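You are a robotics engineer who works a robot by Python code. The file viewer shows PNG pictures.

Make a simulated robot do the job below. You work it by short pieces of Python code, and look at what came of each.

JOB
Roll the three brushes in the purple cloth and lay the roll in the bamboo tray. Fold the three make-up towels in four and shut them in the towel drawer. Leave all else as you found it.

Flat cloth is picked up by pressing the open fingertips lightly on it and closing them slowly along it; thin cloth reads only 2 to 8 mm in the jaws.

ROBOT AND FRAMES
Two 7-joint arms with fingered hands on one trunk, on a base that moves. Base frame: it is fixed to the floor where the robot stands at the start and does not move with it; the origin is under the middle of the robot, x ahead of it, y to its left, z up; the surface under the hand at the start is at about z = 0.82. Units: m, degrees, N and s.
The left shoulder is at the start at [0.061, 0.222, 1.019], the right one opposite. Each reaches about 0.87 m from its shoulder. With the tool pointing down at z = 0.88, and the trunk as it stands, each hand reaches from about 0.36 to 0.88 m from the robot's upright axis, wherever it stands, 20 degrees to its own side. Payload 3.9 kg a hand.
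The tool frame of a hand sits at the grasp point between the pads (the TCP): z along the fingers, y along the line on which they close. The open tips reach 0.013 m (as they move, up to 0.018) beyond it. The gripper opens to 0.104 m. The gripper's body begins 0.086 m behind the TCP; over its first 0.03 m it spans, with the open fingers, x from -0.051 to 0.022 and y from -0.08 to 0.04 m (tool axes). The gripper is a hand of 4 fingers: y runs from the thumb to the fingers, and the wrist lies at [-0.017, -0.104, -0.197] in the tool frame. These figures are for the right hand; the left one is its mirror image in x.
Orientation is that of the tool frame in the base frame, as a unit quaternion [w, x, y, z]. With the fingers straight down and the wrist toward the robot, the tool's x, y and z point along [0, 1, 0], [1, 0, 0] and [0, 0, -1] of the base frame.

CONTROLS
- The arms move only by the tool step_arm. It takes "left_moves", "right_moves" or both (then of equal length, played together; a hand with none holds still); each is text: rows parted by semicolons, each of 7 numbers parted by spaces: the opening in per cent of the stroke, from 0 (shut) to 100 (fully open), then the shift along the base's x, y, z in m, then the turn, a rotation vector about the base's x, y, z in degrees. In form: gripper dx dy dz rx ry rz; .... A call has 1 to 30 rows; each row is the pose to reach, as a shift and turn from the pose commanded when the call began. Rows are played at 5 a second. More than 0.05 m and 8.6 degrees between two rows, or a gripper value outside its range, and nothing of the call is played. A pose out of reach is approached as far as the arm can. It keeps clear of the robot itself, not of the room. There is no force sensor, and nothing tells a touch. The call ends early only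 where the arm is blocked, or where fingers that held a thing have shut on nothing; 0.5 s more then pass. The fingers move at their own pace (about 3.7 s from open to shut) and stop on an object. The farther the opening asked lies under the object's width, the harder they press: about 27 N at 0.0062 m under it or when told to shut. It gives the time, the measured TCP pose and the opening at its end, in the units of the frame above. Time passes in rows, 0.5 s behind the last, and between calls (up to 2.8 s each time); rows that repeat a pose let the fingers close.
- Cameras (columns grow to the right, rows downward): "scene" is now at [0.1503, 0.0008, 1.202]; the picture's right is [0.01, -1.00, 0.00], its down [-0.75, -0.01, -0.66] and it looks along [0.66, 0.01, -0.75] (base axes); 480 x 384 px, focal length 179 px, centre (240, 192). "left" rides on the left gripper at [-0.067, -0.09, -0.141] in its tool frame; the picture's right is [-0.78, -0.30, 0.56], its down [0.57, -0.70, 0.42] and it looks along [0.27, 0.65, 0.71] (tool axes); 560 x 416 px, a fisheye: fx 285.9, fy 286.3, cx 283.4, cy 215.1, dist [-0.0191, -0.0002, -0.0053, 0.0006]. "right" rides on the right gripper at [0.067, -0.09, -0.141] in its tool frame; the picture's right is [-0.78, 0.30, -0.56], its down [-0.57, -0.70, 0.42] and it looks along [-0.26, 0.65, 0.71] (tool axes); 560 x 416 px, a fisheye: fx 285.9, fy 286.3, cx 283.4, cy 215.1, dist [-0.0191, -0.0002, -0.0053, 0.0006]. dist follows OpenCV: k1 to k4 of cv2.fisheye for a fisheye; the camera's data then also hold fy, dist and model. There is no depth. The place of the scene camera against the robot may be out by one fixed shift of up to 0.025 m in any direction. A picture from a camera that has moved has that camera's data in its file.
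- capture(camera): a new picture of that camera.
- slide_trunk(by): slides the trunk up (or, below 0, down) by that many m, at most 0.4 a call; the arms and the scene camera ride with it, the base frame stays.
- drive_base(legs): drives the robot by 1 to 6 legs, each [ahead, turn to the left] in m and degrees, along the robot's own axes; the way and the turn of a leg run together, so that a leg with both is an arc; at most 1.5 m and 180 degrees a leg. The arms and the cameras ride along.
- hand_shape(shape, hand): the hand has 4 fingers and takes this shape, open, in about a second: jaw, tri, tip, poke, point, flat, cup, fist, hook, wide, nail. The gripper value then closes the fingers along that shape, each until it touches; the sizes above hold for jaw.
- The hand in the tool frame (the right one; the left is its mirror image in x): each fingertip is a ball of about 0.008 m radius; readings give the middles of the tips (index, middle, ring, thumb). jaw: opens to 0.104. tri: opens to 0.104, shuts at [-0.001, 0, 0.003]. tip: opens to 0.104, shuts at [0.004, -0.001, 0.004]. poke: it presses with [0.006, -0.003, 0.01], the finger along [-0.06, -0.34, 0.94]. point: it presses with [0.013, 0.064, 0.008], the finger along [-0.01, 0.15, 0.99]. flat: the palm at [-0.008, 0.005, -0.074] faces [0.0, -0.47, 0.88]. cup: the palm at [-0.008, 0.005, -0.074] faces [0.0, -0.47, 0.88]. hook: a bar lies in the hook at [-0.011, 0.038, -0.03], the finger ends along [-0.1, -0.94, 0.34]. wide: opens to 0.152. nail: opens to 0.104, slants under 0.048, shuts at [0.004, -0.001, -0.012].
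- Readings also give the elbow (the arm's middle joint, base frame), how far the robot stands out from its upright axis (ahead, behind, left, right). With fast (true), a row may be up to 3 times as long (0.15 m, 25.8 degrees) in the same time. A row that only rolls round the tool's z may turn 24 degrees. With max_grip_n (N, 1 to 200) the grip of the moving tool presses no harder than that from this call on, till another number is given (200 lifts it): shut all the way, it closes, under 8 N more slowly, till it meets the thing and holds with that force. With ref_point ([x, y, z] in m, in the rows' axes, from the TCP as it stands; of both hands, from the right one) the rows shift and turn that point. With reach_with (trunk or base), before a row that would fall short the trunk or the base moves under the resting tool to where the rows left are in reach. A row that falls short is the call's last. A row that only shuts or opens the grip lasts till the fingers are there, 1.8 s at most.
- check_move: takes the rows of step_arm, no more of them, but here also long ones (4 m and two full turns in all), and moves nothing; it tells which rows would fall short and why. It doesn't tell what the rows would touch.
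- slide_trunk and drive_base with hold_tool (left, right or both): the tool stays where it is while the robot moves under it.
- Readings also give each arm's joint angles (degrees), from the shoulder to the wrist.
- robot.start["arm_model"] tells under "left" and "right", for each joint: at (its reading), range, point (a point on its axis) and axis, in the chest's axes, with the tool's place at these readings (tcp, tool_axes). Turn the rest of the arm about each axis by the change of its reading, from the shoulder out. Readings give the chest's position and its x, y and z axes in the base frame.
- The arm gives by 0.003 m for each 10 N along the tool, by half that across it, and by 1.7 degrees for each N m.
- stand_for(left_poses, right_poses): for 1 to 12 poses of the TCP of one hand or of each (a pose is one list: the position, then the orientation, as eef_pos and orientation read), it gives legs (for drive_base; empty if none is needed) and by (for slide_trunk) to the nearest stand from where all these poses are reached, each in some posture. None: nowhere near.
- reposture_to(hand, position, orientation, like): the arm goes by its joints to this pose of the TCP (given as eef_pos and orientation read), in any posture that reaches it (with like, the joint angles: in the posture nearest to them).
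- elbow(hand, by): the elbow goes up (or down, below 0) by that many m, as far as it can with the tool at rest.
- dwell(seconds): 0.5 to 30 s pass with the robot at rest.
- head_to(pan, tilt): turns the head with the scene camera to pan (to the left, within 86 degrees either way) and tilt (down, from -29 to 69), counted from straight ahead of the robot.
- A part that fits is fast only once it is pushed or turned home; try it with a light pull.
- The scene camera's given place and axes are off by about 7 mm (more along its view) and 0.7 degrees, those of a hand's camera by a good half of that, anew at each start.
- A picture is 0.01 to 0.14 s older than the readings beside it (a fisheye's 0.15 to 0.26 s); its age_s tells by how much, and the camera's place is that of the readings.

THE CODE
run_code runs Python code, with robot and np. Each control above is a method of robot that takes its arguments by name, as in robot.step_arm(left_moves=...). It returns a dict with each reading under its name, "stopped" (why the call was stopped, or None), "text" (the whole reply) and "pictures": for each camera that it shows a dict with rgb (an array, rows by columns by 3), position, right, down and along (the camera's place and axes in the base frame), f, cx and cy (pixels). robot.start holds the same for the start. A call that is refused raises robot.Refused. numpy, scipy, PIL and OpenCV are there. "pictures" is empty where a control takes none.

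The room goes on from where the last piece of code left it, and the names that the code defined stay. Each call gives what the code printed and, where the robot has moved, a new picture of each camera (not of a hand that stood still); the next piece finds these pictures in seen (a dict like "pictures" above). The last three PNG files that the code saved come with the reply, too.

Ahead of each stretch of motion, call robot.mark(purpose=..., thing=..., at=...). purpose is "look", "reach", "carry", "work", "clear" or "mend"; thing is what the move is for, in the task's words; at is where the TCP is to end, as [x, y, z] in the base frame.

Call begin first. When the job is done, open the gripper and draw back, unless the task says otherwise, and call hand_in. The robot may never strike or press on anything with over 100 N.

Request:
begin()

```text
The code runs in /workdir/runs/start0.
time_s: 0.0
left_eef_pos: [0.3795, 0.2133, 0.6812]
left_orientation: [-0.002, 0.706, 0.708, -0.004]
left_finger_gap: 0.1037
left_shape: jaw
left_fingertips: [[-0.0124, 0.0599, 0.0024], [0.0112, 0.0612, 0.0044], [0.0347, 0.0606, -0.0001], [-0.0004, -0.0607, 0.0007]]
left_joint angles: [-26.7, 13.9, -21.1, 143.9, -6.8, -79.7, 18.0]
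left_elbow: [-0.044, 0.2759, 0.7531]
right_eef_pos: [0.5647, -0.145, 0.8955]
right_orientation: [0.002, 0.706, 0.708, 0.002]
right_finger_gap: 0.1037
right_shape: jaw
right_fingertips: [[0.0119, 0.0586, 0.0035], [-0.0113, 0.061, 0.0038], [-0.0351, 0.0588, 0.0002], [0.0003, -0.06, 0.0005]]
right_joint angles: [44.5, 48.7, -30.2, 124.6, 42.1, -100.2, 56.8]
right_elbow: [0.281, -0.402, 0.9069]
trunk travel left (down, up): [-0.47, 0.47]
robot x, y, heading: [-0.0022, -0.0012, 0.2]
stands out: [0.64, 0.24, 0.34, 0.48]
chest position: [0.0001, 0.0001, 1.0167]
chest axes: [[1.0, 0.0, -0.0001], [0.0, 1.0, 0.0], [0.0001, 0.0, 1.0]]
head pan, tilt: [0.5, 48.6]
at 0 s; pictures: scene, right, left
```

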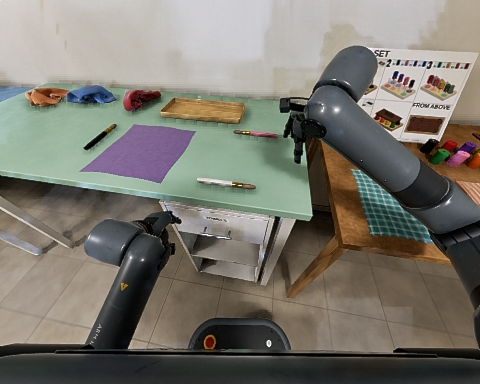

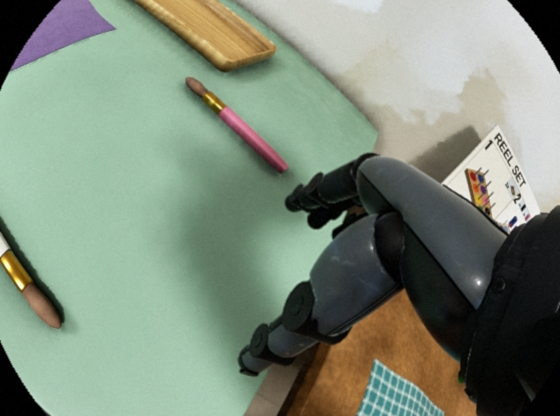

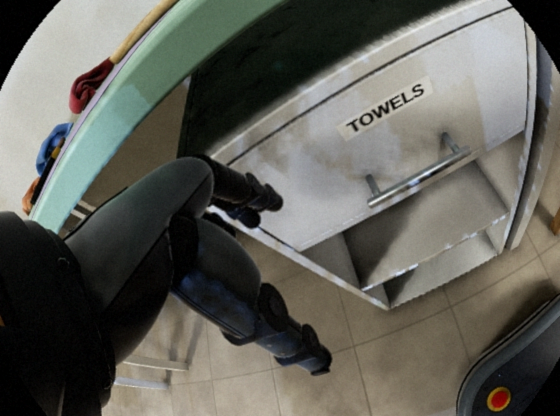

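```python
import numpy as np, cv2, json
from PIL import Image
S=robot.start
print(S.keys())
for k,v in S.items():
    if k not in ('pictures','text','arm_model'): print(k,v)
print(S['arm_model'])
for c,p in S['pictures'].items():
    print(c,{k:v for k,v in p.items() if k!='rgb'})
def save(img,name,scale=1,crop=None):
    a=np.asarray(img)
    if crop: a=a[crop[1]:crop[3],crop[0]:crop[2]]
    a=cv2.resize(a,None,fx=scale,fy=scale,interpolation=cv2.INTER_CUBIC)
    Image.fromarray(a).save(name)
save(S['pictures']['scene']['rgb'],'s0.png',3)
save(S['pictures']['scene']['rgb'],'s1.png',5,(0,70,320,230))
```

```text
dict_keys(['stopped', 'text', 'time_s', 'left_eef_pos', 'left_orientation', 'left_finger_gap', 'left_shape', 'left_fingertips', 'left_joint angles', 'left_elbow', 'right_eef_pos', 'right_orientation', 'right_finger_gap', 'right_shape', 'right_fingertips', 'right_joint angles', 'right_elbow', 'trunk travel left (down, up)', 'robot x, y, heading', 'stands out', 'chest position', 'chest axes', 'head pan, tilt', 'pictures', 'arm_model'])
stopped None
time_s 0.0
left_eef_pos [0.3795, 0.2133, 0.6812]
left_orientation [-0.002, 0.706, 0.708, -0.004]
left_finger_gap 0.1037
left_shape jaw
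left_fingertips [[-0.0124, 0.0599, 0.0024], [0.0112, 0.0612, 0.0044], [0.0347, 0.0606, -0.0001], [-0.0004, -0.0607, 0.0007]]
left_joint angles [-26.7, 13.9, -21.1, 143.9, -6.8, -79.7, 18.0]
left_elbow [-0.044, 0.2759, 0.7531]
right_eef_pos [0.5647, -0.145, 0.8955]
right_orientation [0.002, 0.706, 0.708, 0.002]
right_finger_gap 0.1037
right_shape jaw
right_fingertips [[0.0119, 0.0586, 0.0035], [-0.0113, 0.061, 0.0038], [-0.0351, 0.0588, 0.0002], [0.0003, -0.06, 0.0005]]
right_joint angles [44.5, 48.7, -30.2, 124.6, 42.1, -100.2, 56.8]
right_elbow [0.281, -0.402, 0.9069]
trunk travel left (down, up) [-0.47, 0.47]
robot x, y, heading [-0.0022, -0.0012, 0.2]
stands out [0.64, 0.24, 0.34, 0.48]
chest position [0.0001, 0.0001, 1.0167]
chest axes [[1.0, 0.0, -0.0001], [0.0, 1.0, 0.0], [0.0001, 0.0, 1.0]]
head pan, tilt [0.5, 48.6]
{'left': {'at': [-26.7, 13.88, -21.07, 143.93, -6.79, -79.71, 18.01], 'range': [[-66.0, 170.0], [-23.0, 147.0], [-147.0, 147.0], [2.0, 144.0], [-164.0, 164.0], [-115.0, 115.0], [-172.0, 172.0]], 'point': [[0.0699, 0.1536, 0.0001], [0.0607, 0.2224, 0.0022], [0.0218, 0.2405, -0.0732], [-0.0439, 0.276, -0.2637], [0.0622, 0.2414, -0.2455], [0.2764, 0.2304, -0.1382], [0.3091, 0.2304, -0.1824]], 'axis': [[0.0, -0.9553, -0.2955], [0.8934, 0.1328, -0.4291], [0.4484, -0.2084, 0.8692], [-0.297, -0.9519, -0.075], [-0.8588, 0.3006, -0.4148], [-0.2456, -0.9522, -0.1816], [-0.5957, 0.0005, 0.8032]], 'slides': [False, False, False, False, False, False, False], 'tcp': [0.3793, 0.2133, -0.3355], 'tool_axes': [[-0.0028, 1.0, -0.0027], [1.0, 0.0028, -0.0077], [-0.0077, -0.0027, -1.0]]}, 'right': {'at': [44.46, 48.67, -30.16, 124.64, 42.15, -100.2, 56.85], 'range': [[-66.0, 170.0], [-23.0, 147.0], [-147.0, 147.0], [2.0, 144.0], [-164.0, 164.0], [-115.0, 115.0], [-172.0,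 172.0]], 'point': [[0.0699, -0.1535, 0.0001], [0.0843, -0.2213, 0.0057], [0.1361, -0.2802, -0.0313], [0.2809, -0.4017, -0.1097], [0.3439, -0.3194, -0.0645], [0.459, -0.162, 0.075], [0.4923, -0.1619, 0.0313]], 'axis': [[0.0, -0.9553, 0.2955], [-0.7137, -0.207, -0.6692], [0.5973, -0.6788, -0.4271], [0.0422, -0.5051, 0.862], [0.3194, 0.8243, 0.4674], [0.6666, -0.546, 0.5075], [0.6063, 0.0011, -0.7952]], 'slides': [False, False, False, False, False, False, False], 'tcp': [0.5645, -0.145, -0.1209], 'tool_axes': [[-0.0015, 1.0, 0.0003], [1.0, 0.0015, 0.0057], [0.0057, 0.0003, -1.0]]}}
scene {'position': array([1.503e-01, 8.000e-04, 1.202e+00]), 'right': array([ 0.0085, -1.    ,  0.    ]), 'down': array([-0.7505, -0.0063, -0.6609]), 'along': array([ 0.6609,  0.0056, -0.7505]), 'f': 178.8, 'cx': 240.0, 'cy': 192.0, 'age_s': 0.017}
right {'position': array([ 0.4738, -0.0781,  1.0356]), 'right': array([ 0.2962, -0.7758,  0.5572]), 'down': array([-0.6978, -0.5742, -0.4284]), 'along': array([ 0.6522, -0.2619, -0.7113]), 'f': 285.9, 'cx': 283.4, 'cy': 215.1, 'fy': 286.3, 'dist': array([-0.0191, -0.0002, -0.0053,  0.0006]), 'model': 'fisheye', 'age_s': 0.222}
left {'position': array([0.2903, 0.1445, 0.8222]), 'right': array([-0.298 , -0.778 , -0.5531]), 'down': array([-0.7077,  0.5689, -0.4191]), 'along': array([ 0.6407,  0.2664, -0.7201]), 'f': 285.9, 'cx': 283.4, 'cy': 215.1, 'fy': 286.3, 'dist': array([-0.0191, -0.0002, -0.0053,  0.0006]), 'model': 'fisheye', 'age_s': 0.245}
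at 0 s; pictures: s0.png, s1.png
```

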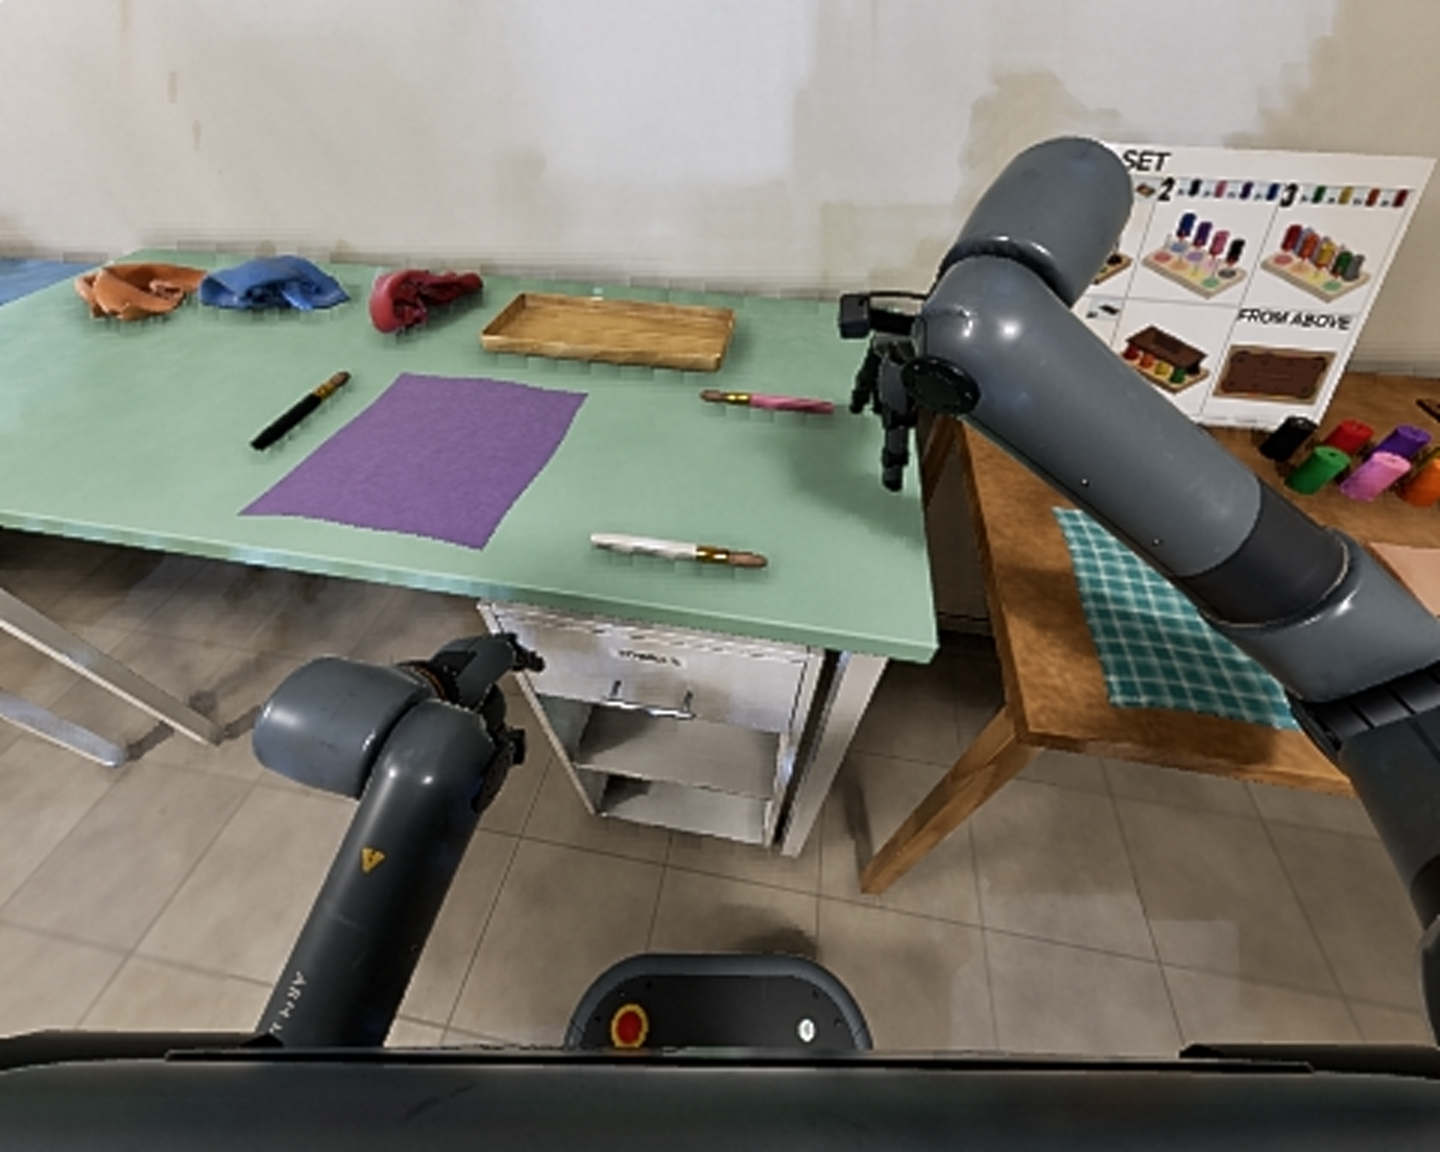

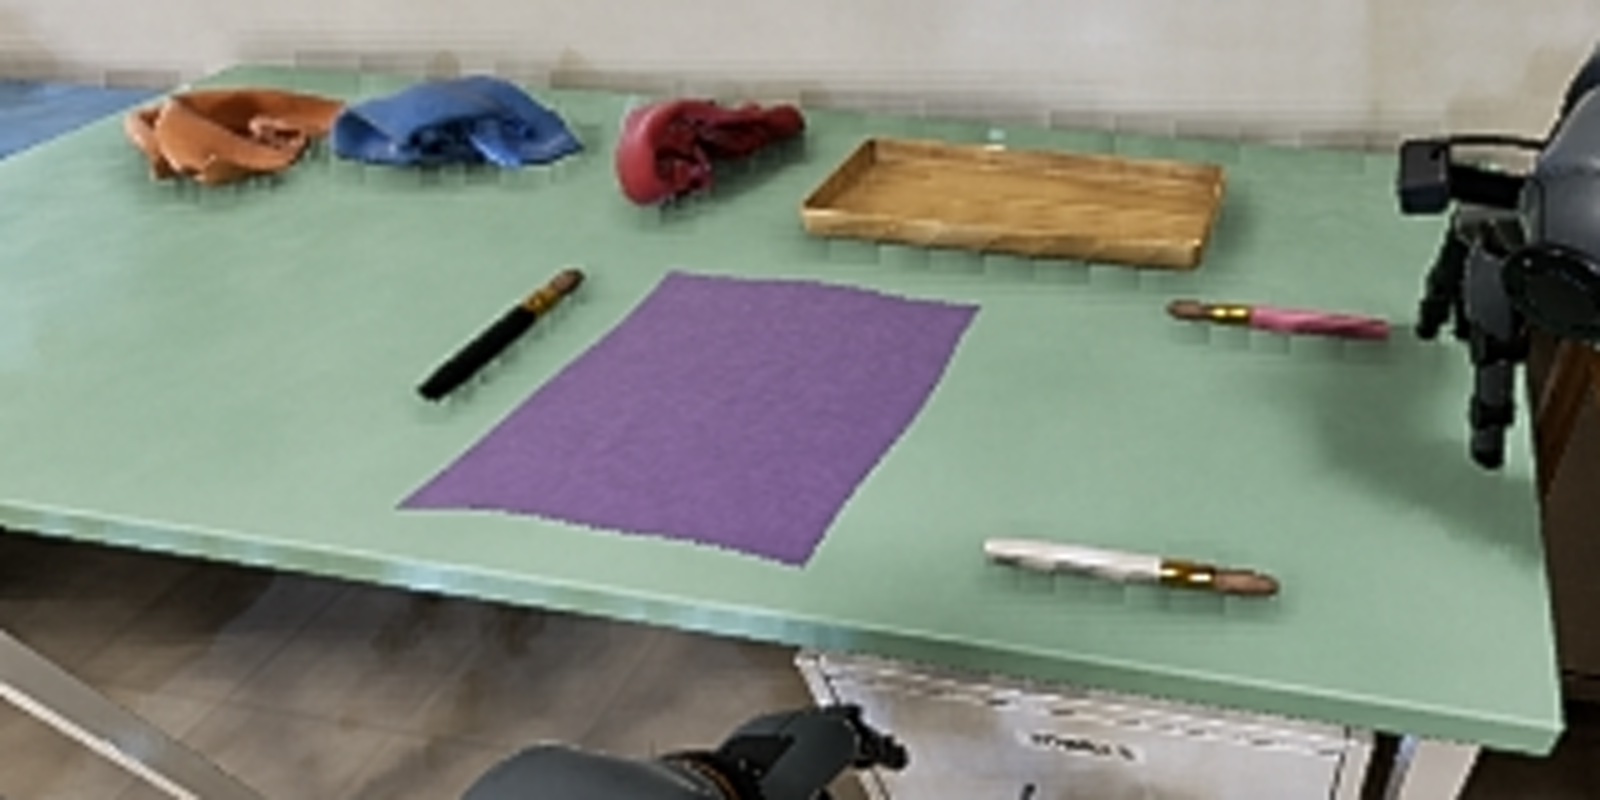

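```python
from scipy.spatial.transform import Rotation as R, Slerp
def ray(p,u,v):
    if p.get('model')=='fisheye':
        K=np.array([[p['f'],0,p['cx']],[0,p['fy'],p['cy']],[0,0,1.]])
        xd=(u-p['cx'])/p['f']; yd=(v-p['cy'])/p['fy']
        td=np.hypot(xd,yd); k=p['dist']; t=td
        for _ in range(20):
            t=td/(1+k[0]*t**2+k[1]*t**4+k[2]*t**6+k[3]*t**8)
        s=np.sin(t)/max(td,1e-9)
        d=xd*s*np.array(p['right'])+yd*s*np.array(p['down'])+np.cos(t)*np.array(p['along'])
    else:
        d=(u-p['cx'])/p['f']*np.array(p['right'])+(v-p['cy'])/p['f']*np.array(p['down'])+np.array(p['along'])
    return d/np.linalg.norm(d)
def hit(p,u,v,z):
    d=ray(p,u,v); o=np.array(p['position']); return o+d*(z-o[2])/d[2]
def proj(p,P):
    P=np.asarray(P,float); d=P-np.array(p['position'])
    x=d@np.array(p['right']); y=d@np.array(p['down']); z=d@np.array(p['along'])
    if p.get('model')=='fisheye':
        r=np.hypot(x,y); t=np.arctan2(r,z); k=p['dist']
        td=t*(1+k[0]*t**2+k[1]*t**4+k[2]*t**6+k[3]*t**8)
        s=td/np.maximum(r,1e-9)
        return np.stack([p['cx']+p['f']*x*s,p['cy']+p['fy']*y*s],-1)
    zz=np.where(z>1e-3,z,np.nan)
    return np.stack([p['cx']+p['f']*x/zz,p['cy']+p['f']*y/zz],-1)
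def tri(obs):
    A=np.zeros((3,3));b=np.zeros(3)
    for p,u,v in obs:
        d=ray(p,u,v);M=np.eye(3)-np.outer(d,d);A+=M;b+=M@np.array(p['position'])
    X=np.linalg.solve(A,b)
    return X,[np.round(proj(p,X)-[u,v],1) for p,u,v in obs]
def topview(p,z,x0,x1,y0,y1,res=0.001,grid=0.05,name=None,marks=None):
    xs=np.arange(x1,x0,-res); ys=np.arange(y1,y0,-res)
    X,Y=np.meshgrid(xs,ys,indexing='ij')
    P=np.stack([X,Y,np.full_like(X,z)],-1)
    uv=np.nan_to_num(proj(p,P),nan=-100).astype(np.float32)
    im=cv2.remap(np.ascontiguousarray(p['rgb']),uv[...,0],uv[...,1],cv2.INTER_CUBIC)
    if grid:
        ov=im.copy()
        for x in np.arange(np.ceil(x0/grid)*grid,x1,grid):
            r=int(round((x1-x)/res)); cv2.line(ov,(0,r),(im.shape[1],r),(255,255,255),1)
        for y in np.arange(np.ceil(y0/grid)*grid,y1,grid):
            c=int(round((y1-y)/res)); cv2.line(ov,(c,0),(c,im.shape[0]),(255,255,255),1)
        im=cv2.addWeighted(im,0.75,ov,0.25,0)
        for x in np.arange(np.ceil(x0/grid)*grid,x1,grid):
            r=int(round((x1-x)/res)); cv2.putText(im,'%.2f'%x,(2,r-2),0,0.4,(255,255,0),1)
        for y in np.arange(np.ceil(y0/grid)*grid,y1,grid):
            c=int(round((y1-y)/res)); cv2.putText(im,'%.2f'%y,(c+2,12),0,0.4,(255,255,0),1)
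    if marks is not None:
        for m in marks:
            cv2.circle(im,(int(round((y1-m[1])/res)),int(round((x1-m[0])/res))),4,(255,0,0),1)
    if name: Image.fromarray(im).save(name)
    return im
P0=S['pictures']
topview(P0['scene'],0.82,0.25,1.15,-0.3,1.3,res=0.00125,grid=0.1,name='t0.png')
topview(P0['right'],0.82,0.25,1.0,-0.3,0.5,res=0.001,grid=0.1,name='t1.png')
save(P0['right']['rgb'],'r.png',2)
# brush ends
print(tri([(P0['scene'],833/3,408/3),(P0['right'],286,169)]))
print(tri([(P0['scene'],701/3,396/3),(P0['right'],187,79)]))
print(tri([(P0['scene'],767/3,561/3),(P0['right'],60,326)]))
print(tri([(P0['scene'],588/3,394/3),(P0['right'],116,29)]))
```

```text
(array([ 0.60958621, -0.10612602,  0.92359134]), [array([1. , 0.1]), array([-3.3, -3.4])])
(array([0.73448614, 0.02379352, 0.85141558]), [array([1.4, 3. ]), array([ 2.2, -9.8])])
(array([ 0.46885123, -0.04189637,  0.8582703 ]), [array([1.7, 0.6]), array([-4.9, -6.5])])
(array([0.7609514 , 0.16894524, 0.83663946]), [array([1.1, 3.3]), array([ 3.2, -8.2])])
at 0 s; pictures: t0.png, t1.png, r.png
```

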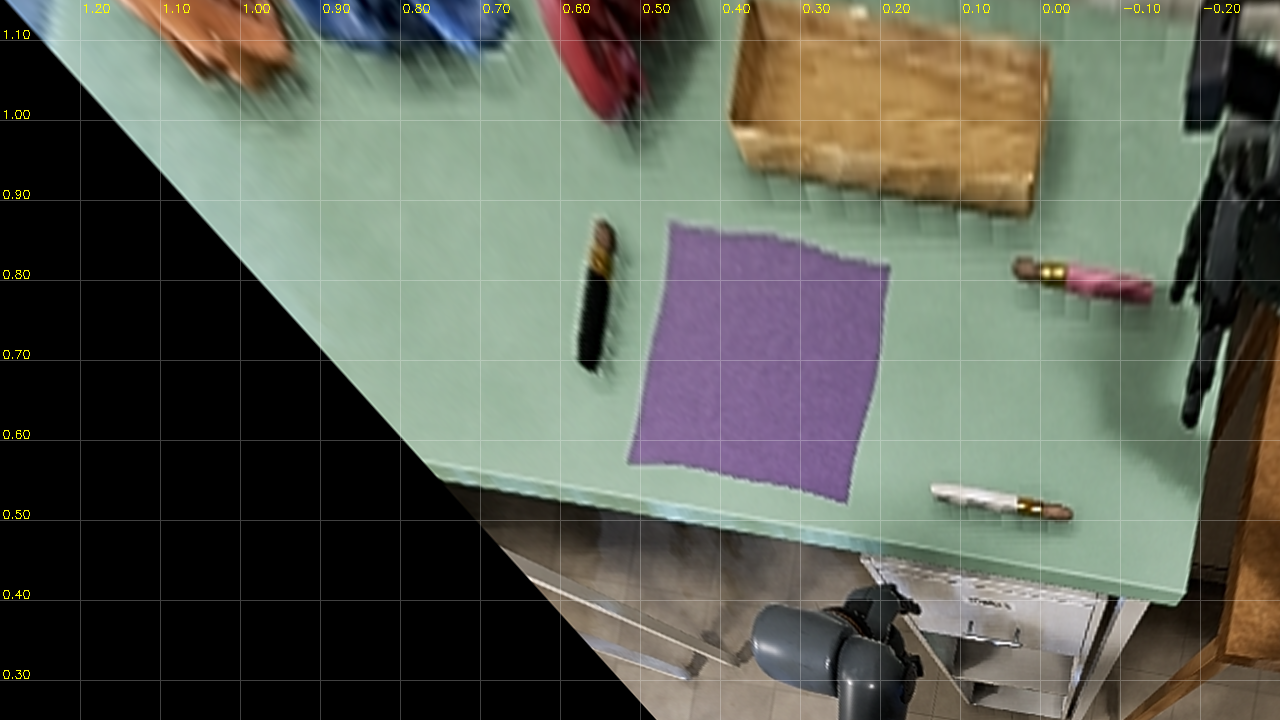

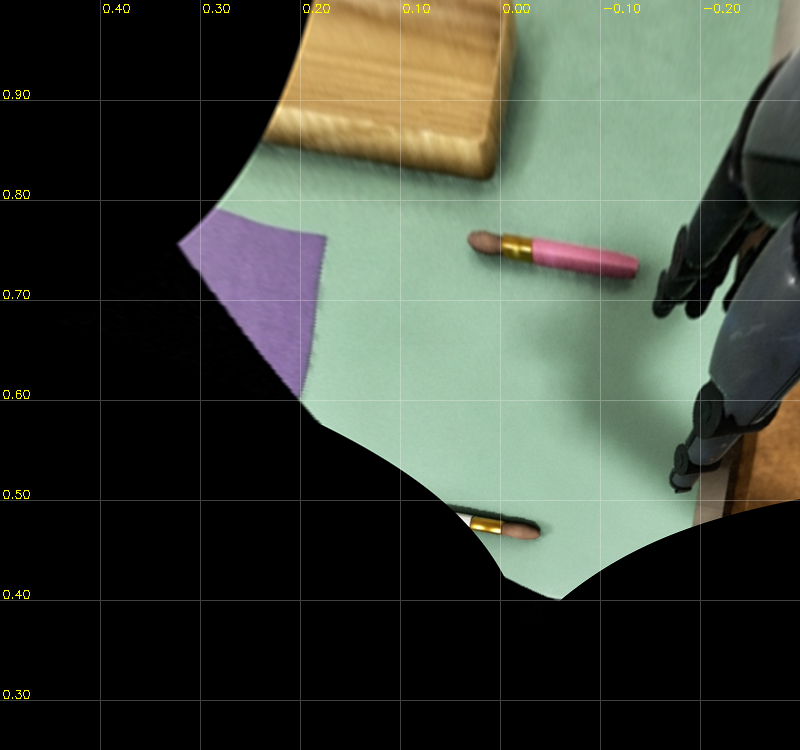

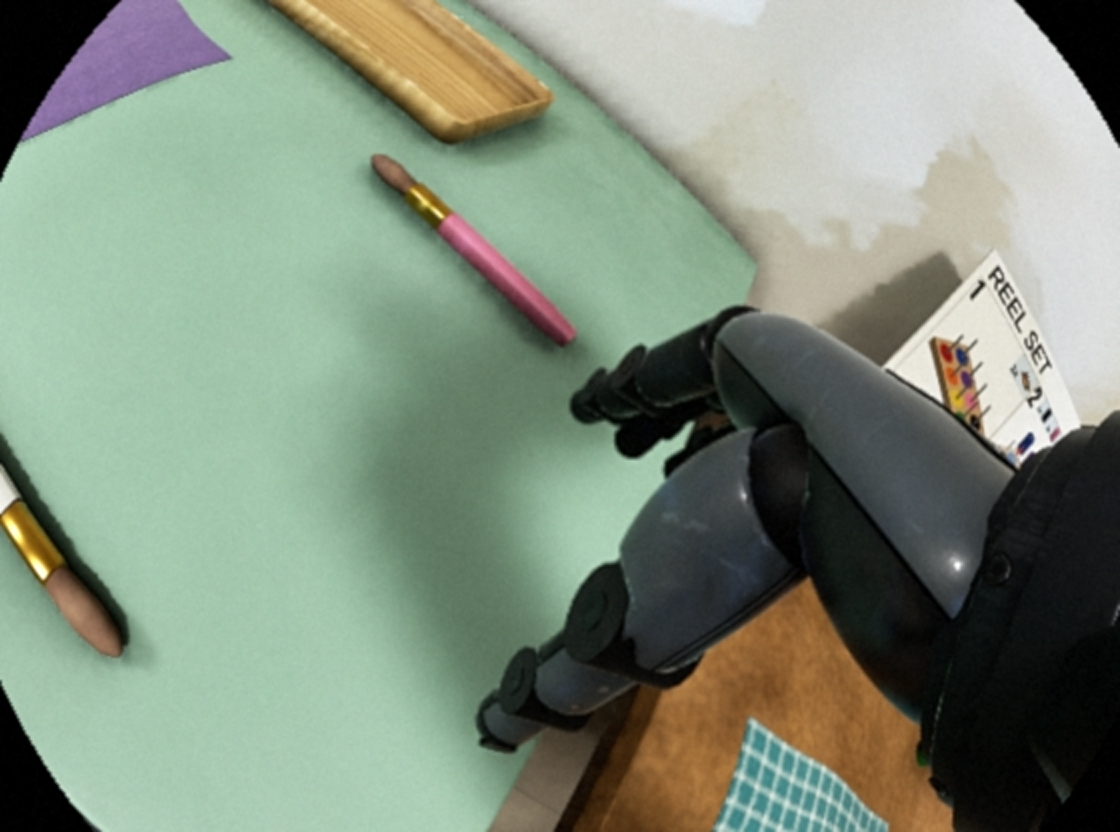

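```python
def zoom(p,box,scale,name,step=10,marks=None):
    a=np.asarray(p['rgb'] if isinstance(p,dict) else p)
    u0,v0,u1,v1=box
    M=np.array([[scale,0,-u0*scale],[0,scale,-v0*scale]],float)
    im=cv2.warpAffine(np.ascontiguousarray(a),M,(int((u1-u0)*scale),int((v1-v0)*scale)),flags=cv2.INTER_CUBIC)
    for u in range(int(np.ceil(u0/step))*step,u1,step):
        c=int((u-u0)*scale); cv2.line(im,(c,0),(c,8),(255,255,0),1); cv2.putText(im,str(u),(c+1,20),0,0.35,(255,255,0),1)
    for v in range(int(np.ceil(v0/step))*step,v1,step):
        r=int((v-v0)*scale); cv2.line(im,(0,r),(8,r),(255,255,0),1); cv2.putText(im,str(v),(10,r+4),0,0.35,(255,255,0),1)
    if marks is not None:
        for m in marks:
            if np.all(np.isfinite(m)): cv2.circle(im,(int(round((m[0]-u0)*scale)),int(round((m[1]-v0)*scale))),4,(255,0,0),1)
    if name: Image.fromarray(im).save(name)
    return im
def Q(q): return R.from_quat([q[1],q[2],q[3],q[0]])
def tips(st,h): return np.array(st[h+'_eef_pos'])+Q(st[h+'_orientation']).apply(np.array(st[h+'_fingertips']))
zoom(P0['scene'],(170,85,330,205),8,'a.png',marks=proj(P0['scene'],tips(S,'right')))
zoom(P0['scene'],(140,190,300,300),8,'b.png',marks=proj(P0['scene'],tips(S,'left')))
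ia=zoom(P0['right'],(0,0,400,400),2,None,step=20,marks=proj(P0['right'],tips(S,'right')))
ib=zoom(P0['left'],(160,0,560,400),2,None,step=20,marks=proj(P0['left'],tips(S,'left')))
Image.fromarray(np.hstack([ia,ib])).save('c.png')
```

```text
at 0 s; pictures: a.png, b.png, c.png
```

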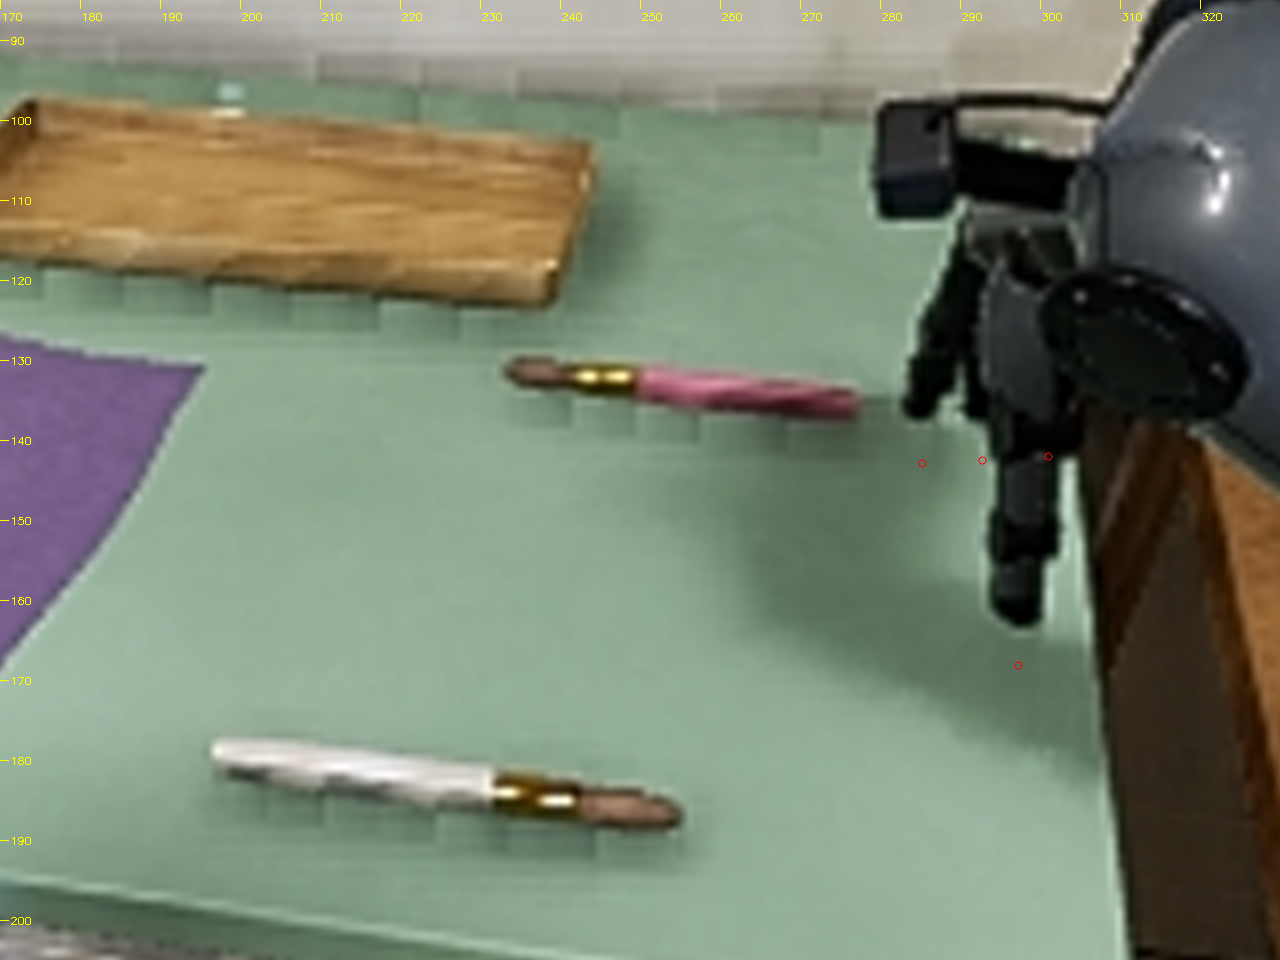

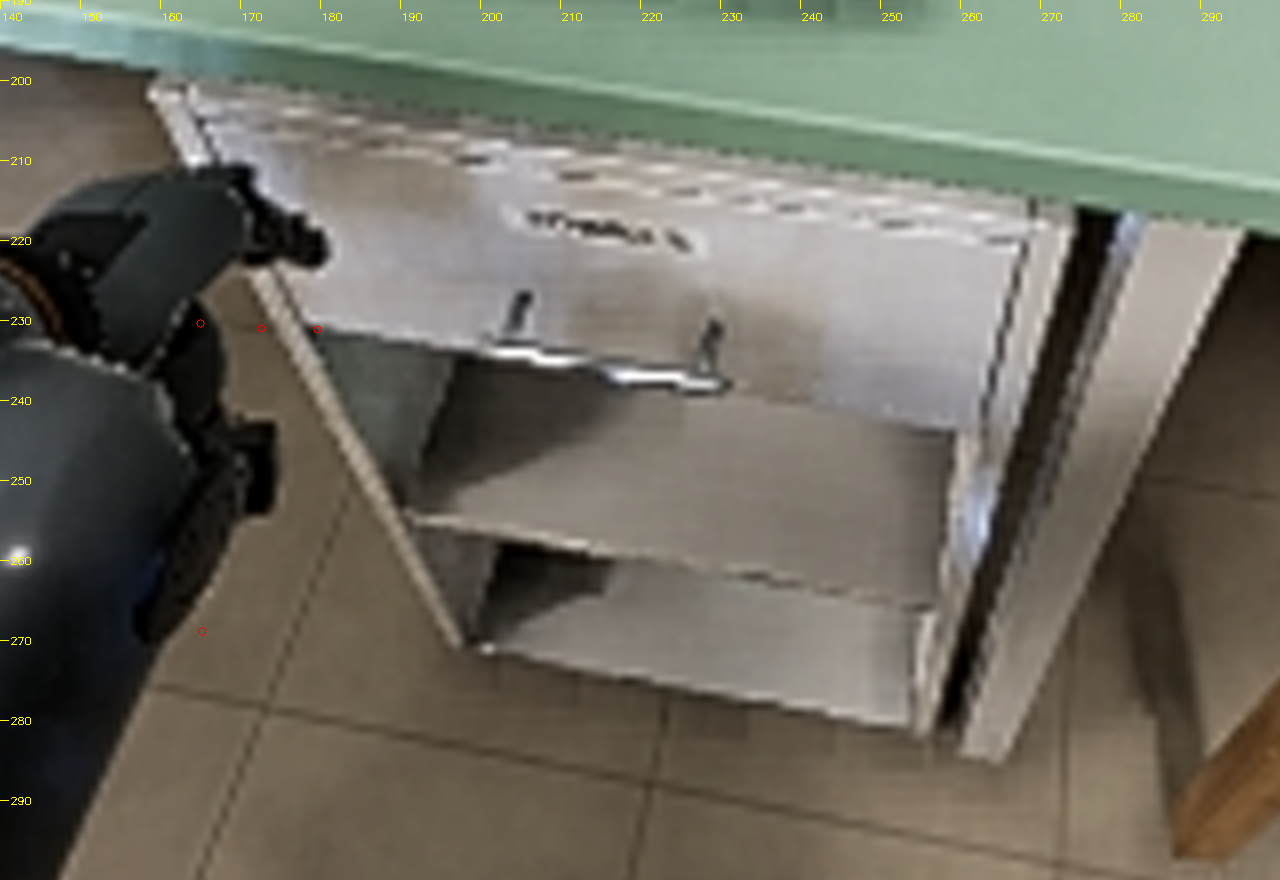

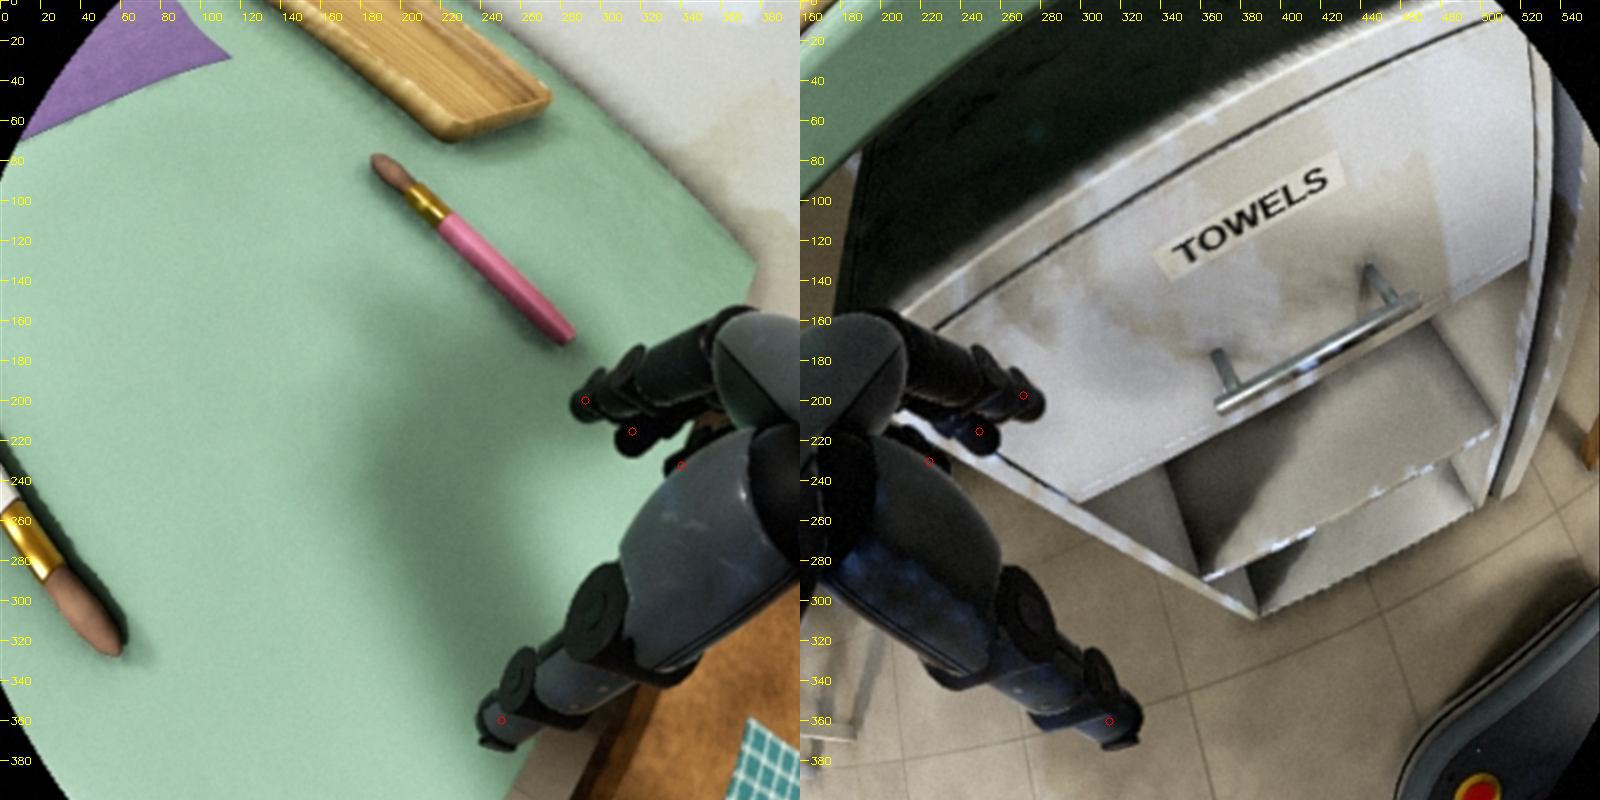

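```python
from scipy.optimize import least_squares
def corr(p,par):
    # par: shift (3, camera axes), rotvec deg (3, camera axes)
    A=np.stack([p['right'],p['down'],p['along']],1)
    U,_,Vt=np.linalg.svd(A); A=U@Vt
    q=dict(p); q['position']=np.array(p['position'])+A@par[:3]
    B=A@R.from_rotvec(np.radians(par[3:6])).as_matrix()
    q['right'],q['down'],q['along']=B[:,0],B[:,1],B[:,2]
    return q
pts={
'pc':([('scene',195.7,130.8),('right',116,29)],('t',0.001)),
'pt':([('scene',233,131.3),('right',186,78)],('t',0.009)),
'pe':([('scene',277.3,135.6),('right',285,170)],('t',0.009)),
'pf':([('scene',249.7,132.6),('right',222,110)],('t',0.010)),
'wt':([('scene',255.3,186.8),('right',60,327)],('t',0.009)),
'wf':([('scene',242.5,185.3),('right',27,287)],('t',0.010)),
'wh':([('scene',231.7,183.7),('right',4.5,253)],('t',0.010)),
'tr1':([('scene',238.8,118),('right',225,63)],None),
'tr2':([('scene',244,103.3),('right',275,48)],None),
'd1':([('scene',205.5,227),('left',368,176.5)],None),
'd2':([('scene',229.3,230.3),('left',444,133)],None),
'h1':([('scene',201,233.3),('left',368.5,204)],None),
'h2':([('scene',231.3,238),('left',469.5,149)],None),
'cb':([('scene',197,271),('left',388,309)],('f',0)),
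'dl':([('scene',178,230.5),('left',301.5,250.5)],None),
'dr':([('scene',262,243.7),('left',523,129)],None),
}
known=[('scene',tips(S,'right')[0],285,135,'right'),('scene',tips(S,'right')[3],297,160,'right'),('scene',tips(S,'left')[0],178.5,221,'left'),
 ('right',tips(S,'right')[0],294,201.5,None),('right',tips(S,'right')[1],316,219,None),('right',tips(S,'right')[3],250,361,None),
 ('left',tips(S,'left')[0],273,201,None),('left',tips(S,'left')[1],251,219,None),('left',tips(S,'left')[3],318,361,None)]
names=list(pts)
def unpack(x):
    cams={'scene':corr(P0['scene'],x[0:6]),'right':corr(P0['right'],x[6:12]),'left':corr(P0['left'],x[12:18])}
    return cams,x[18],x[19:22],x[22:25],x[25:].reshape(-1,3)
def res(x):
    cams,zt,oR,oL,X=unpack(x); r=[]
    off={'right':oR,'left':oL,'scene':np.zeros(3),None:np.zeros(3)}
    for n,P in zip(names,X):
        for c,u,v in pts[n][0]:
            r+=list((proj(cams[c],P-off[c])-[u,v])/(0.6 if c=='scene' else 1.2))
        zc=pts[n][1]
        if zc: r.append((P[2]-(zt if zc[0]=='t' else 0)-zc[1])/0.002)
    for c,P,u,v,h in known:
        r+=list((proj(cams[c],P+off[h])-[u,v])/(0.8 if c=='scene' else 2))
    r+=list(x[0:3]/0.015)+list(x[3:6]/0.45)+list(x[6:9]/0.0025)+list(x[9:12]/0.25)+list(x[12:15]/0.0025)+list(x[15:18]/0.25)+[(zt-0.82)/0.01]+list(oR/0.002)+list(oL/0.002)
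    return np.array(r)
x0=np.concatenate([np.zeros(18),[0.82],np.zeros(6)]+[tri([(P0[c],u,v) for c,u,v in pts[n][0]])[0] if n[0] not in 'pw' else hit(P0['right'],*pts[n][0][1][1:],0.83) for n in names])
sol=least_squares(res,x0)
np.set_printoptions(precision=4,suppress=True,linewidth=160)
cams,zt,oR,oL,X=unpack(sol.x)
print(sol.x[:25],sol.cost); print('scene shift base',cams['scene']['position']-P0['scene']['position'])
cov=np.linalg.inv(sol.jac.T@sol.jac); print(np.sqrt(np.diag(cov))[:25])
for n,P in zip(names,X): print(n,P)
print(np.round(sol.fun,1))
```

```text
[-0.0017  0.0203 -0.0007 -0.6243  0.4174 -0.3071 -0.     -0.001  -0.0008  0.1809  0.008  -0.0858 -0.0014 -0.0016 -0.0011  0.0076 -0.0415  0.0748  0.8175
 -0.0011 -0.0005 -0.0007  0.0014  0.0005  0.0011] 10.912550266685583
scene shift base [-0.0157  0.0015 -0.0129]
[0.0037 0.0033 0.0042 0.2574 0.2993 0.2503 0.001  0.0011 0.0017 0.213  0.224  0.2184 0.001  0.0011 0.0018 0.219  0.2181 0.2227 0.0033 0.0019 0.0018 0.0019
 0.0019 0.0018 0.0019]
pc [0.7648 0.1757 0.8186]
pt [0.7509 0.0303 0.8264]
pe [ 0.7242 -0.1344  0.8264]
pf [ 0.7404 -0.0329  0.8274]
wt [ 0.4654 -0.0407  0.8269]
wf [ 0.4715 -0.005   0.8272]
wh [0.4774 0.0257 0.8273]
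tr1 [0.7962 0.0082 0.8512]
tr2 [ 0.9571 -0.0123  0.8425]
d1 [0.4742 0.1301 0.5921]
d2 [0.4583 0.039  0.5961]
h1 [0.4547 0.1461 0.5796]
h2 [0.4291 0.0305 0.5906]
cb [0.4939 0.2666 0.    ]
dl [0.4974 0.2561 0.5163]
dr [ 0.4427 -0.0887  0.5175]
[-0.2 -0.4 -0.   0.4  0.1  0.  -0.3 -0.1  0.1 -0.1  0.2 -0.1 -0.1 -0.  -0.   0.1 -0.  -0.1 -0.1 -0.   0.2  0.3 -0.  -0.2  0.2 -0.2 -0.3  0.   0.1 -0.1 -0.5
 -0.5  0.2  0.3 -0.1  0.4  1.7  0.5 -1.2  0.  -0.  -0.   0.  -0.3 -0.4  0.2  0.1 -0.  -0.   0.   0.  -0.3 -0.5  0.3  0.2  0.1  0.5 -0.2 -0.2  0.2 -0.2 -0.
  0.3  0.   0.7  0.3 -0.5  0.1  0.   0.3 -0.1 -0.1 -0.  -0.1 -0.1 -1.  -0.   1.3 -0.6  0.3  0.  -0.7  0.2  0.2  0.3 -0.5  0.4 -0.7 -0.6  0.5 -0.1  1.4 -0.
 -1.4  0.9 -0.7 -0.  -0.4 -0.3  0.7  0.  -0.3 -0.5 -0.6 -0.4  0.  -0.2  0.3 -0.3 -0.6 -0.3 -0.4  0.7  0.2  0.5]
at 0 s; pictures: none, as the robot has not moved
```

```python
CAL={'scene':sol.x[0:6].copy(),'right':sol.x[6:12].copy(),'left':sol.x[12:18].copy()}
SHIFT=cams['scene']['position']-P0['scene']['position']
ZT=0.818
LOG=[]
def fix(p,cam,st=None):
    if cam!='scene': return corr(p,CAL[cam])
    q=corr(p,np.r_[0,0,0,CAL['scene'][3:]])
    hd=np.radians((st or ST)['robot x, y, heading'][2])
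    q['position']=np.array(p['position'])+R.from_rotvec([0,0,hd]).apply(SHIFT)
    return q
ST=S
def upd(r):
    global ST
    ST={**ST,**{k:v for k,v in r.items() if k not in('pictures',)}}
    return r
def cap(cam):
    r=robot.capture(camera=cam)
    if 'left_eef_pos' in r: upd(r)
    p=r['pictures'][cam]; LOG.append((cam,p,dict(ST)))
    return fix(p,cam)
robot.mark(purpose='look',thing='make-up towels',at=list(S['left_eef_pos']))
r=upd(robot.head_to(pan=38,tilt=40))
print(r['text'])
p1=cap('scene')
save(p1['rgb'],'a.png',3)
topview(p1,ZT,0.25,1.45,-0.3,1.6,res=0.00125,grid=0.1,name='t0.png')
```

```text
time_s: 1.4
left_eef_pos: [0.3795, 0.2133, 0.6812]
left_orientation: [-0.002, 0.706, 0.708, -0.004]
left_finger_gap: 0.1037
left_shape: jaw
left_fingertips: [[-0.0124, 0.0599, 0.0024], [0.0112, 0.0612, 0.0044], [0.0347, 0.0606, -0.0001], [-0.0004, -0.0607, 0.0007]]
left_joint angles: [-26.7, 13.9, -21.1, 143.9, -6.8, -79.7, 18.0]
left_elbow: [-0.044, 0.2759, 0.7531]
right_eef_pos: [0.5647, -0.145, 0.8955]
right_orientation: [0.002, 0.706, 0.708, 0.002]
right_finger_gap: 0.1037
right_shape: jaw
right_fingertips: [[0.0119, 0.0586, 0.0035], [-0.0113, 0.061, 0.0038], [-0.0351, 0.0588, 0.0002], [0.0003, -0.06, 0.0005]]
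right_joint angles: [44.5, 48.7, -30.2, 124.6, 42.1, -100.2, 56.8]
right_elbow: [0.281, -0.402, 0.9069]
trunk travel left (down, up): [-0.47, 0.47]
robot x, y, heading: [-0.0022, -0.0012, 0.2]
stands out: [0.64, 0.24, 0.34, 0.48]
chest position: [0.0001, 0.0001, 1.0167]
chest axes: [[1.0, 0.0, -0.0001], [0.0, 1.0, 0.0], [0.0001, 0.0, 1.0]]
head pan, tilt: [37.9, 40.1]
at 1 s; pictures: scene, a.png, t0.png
```

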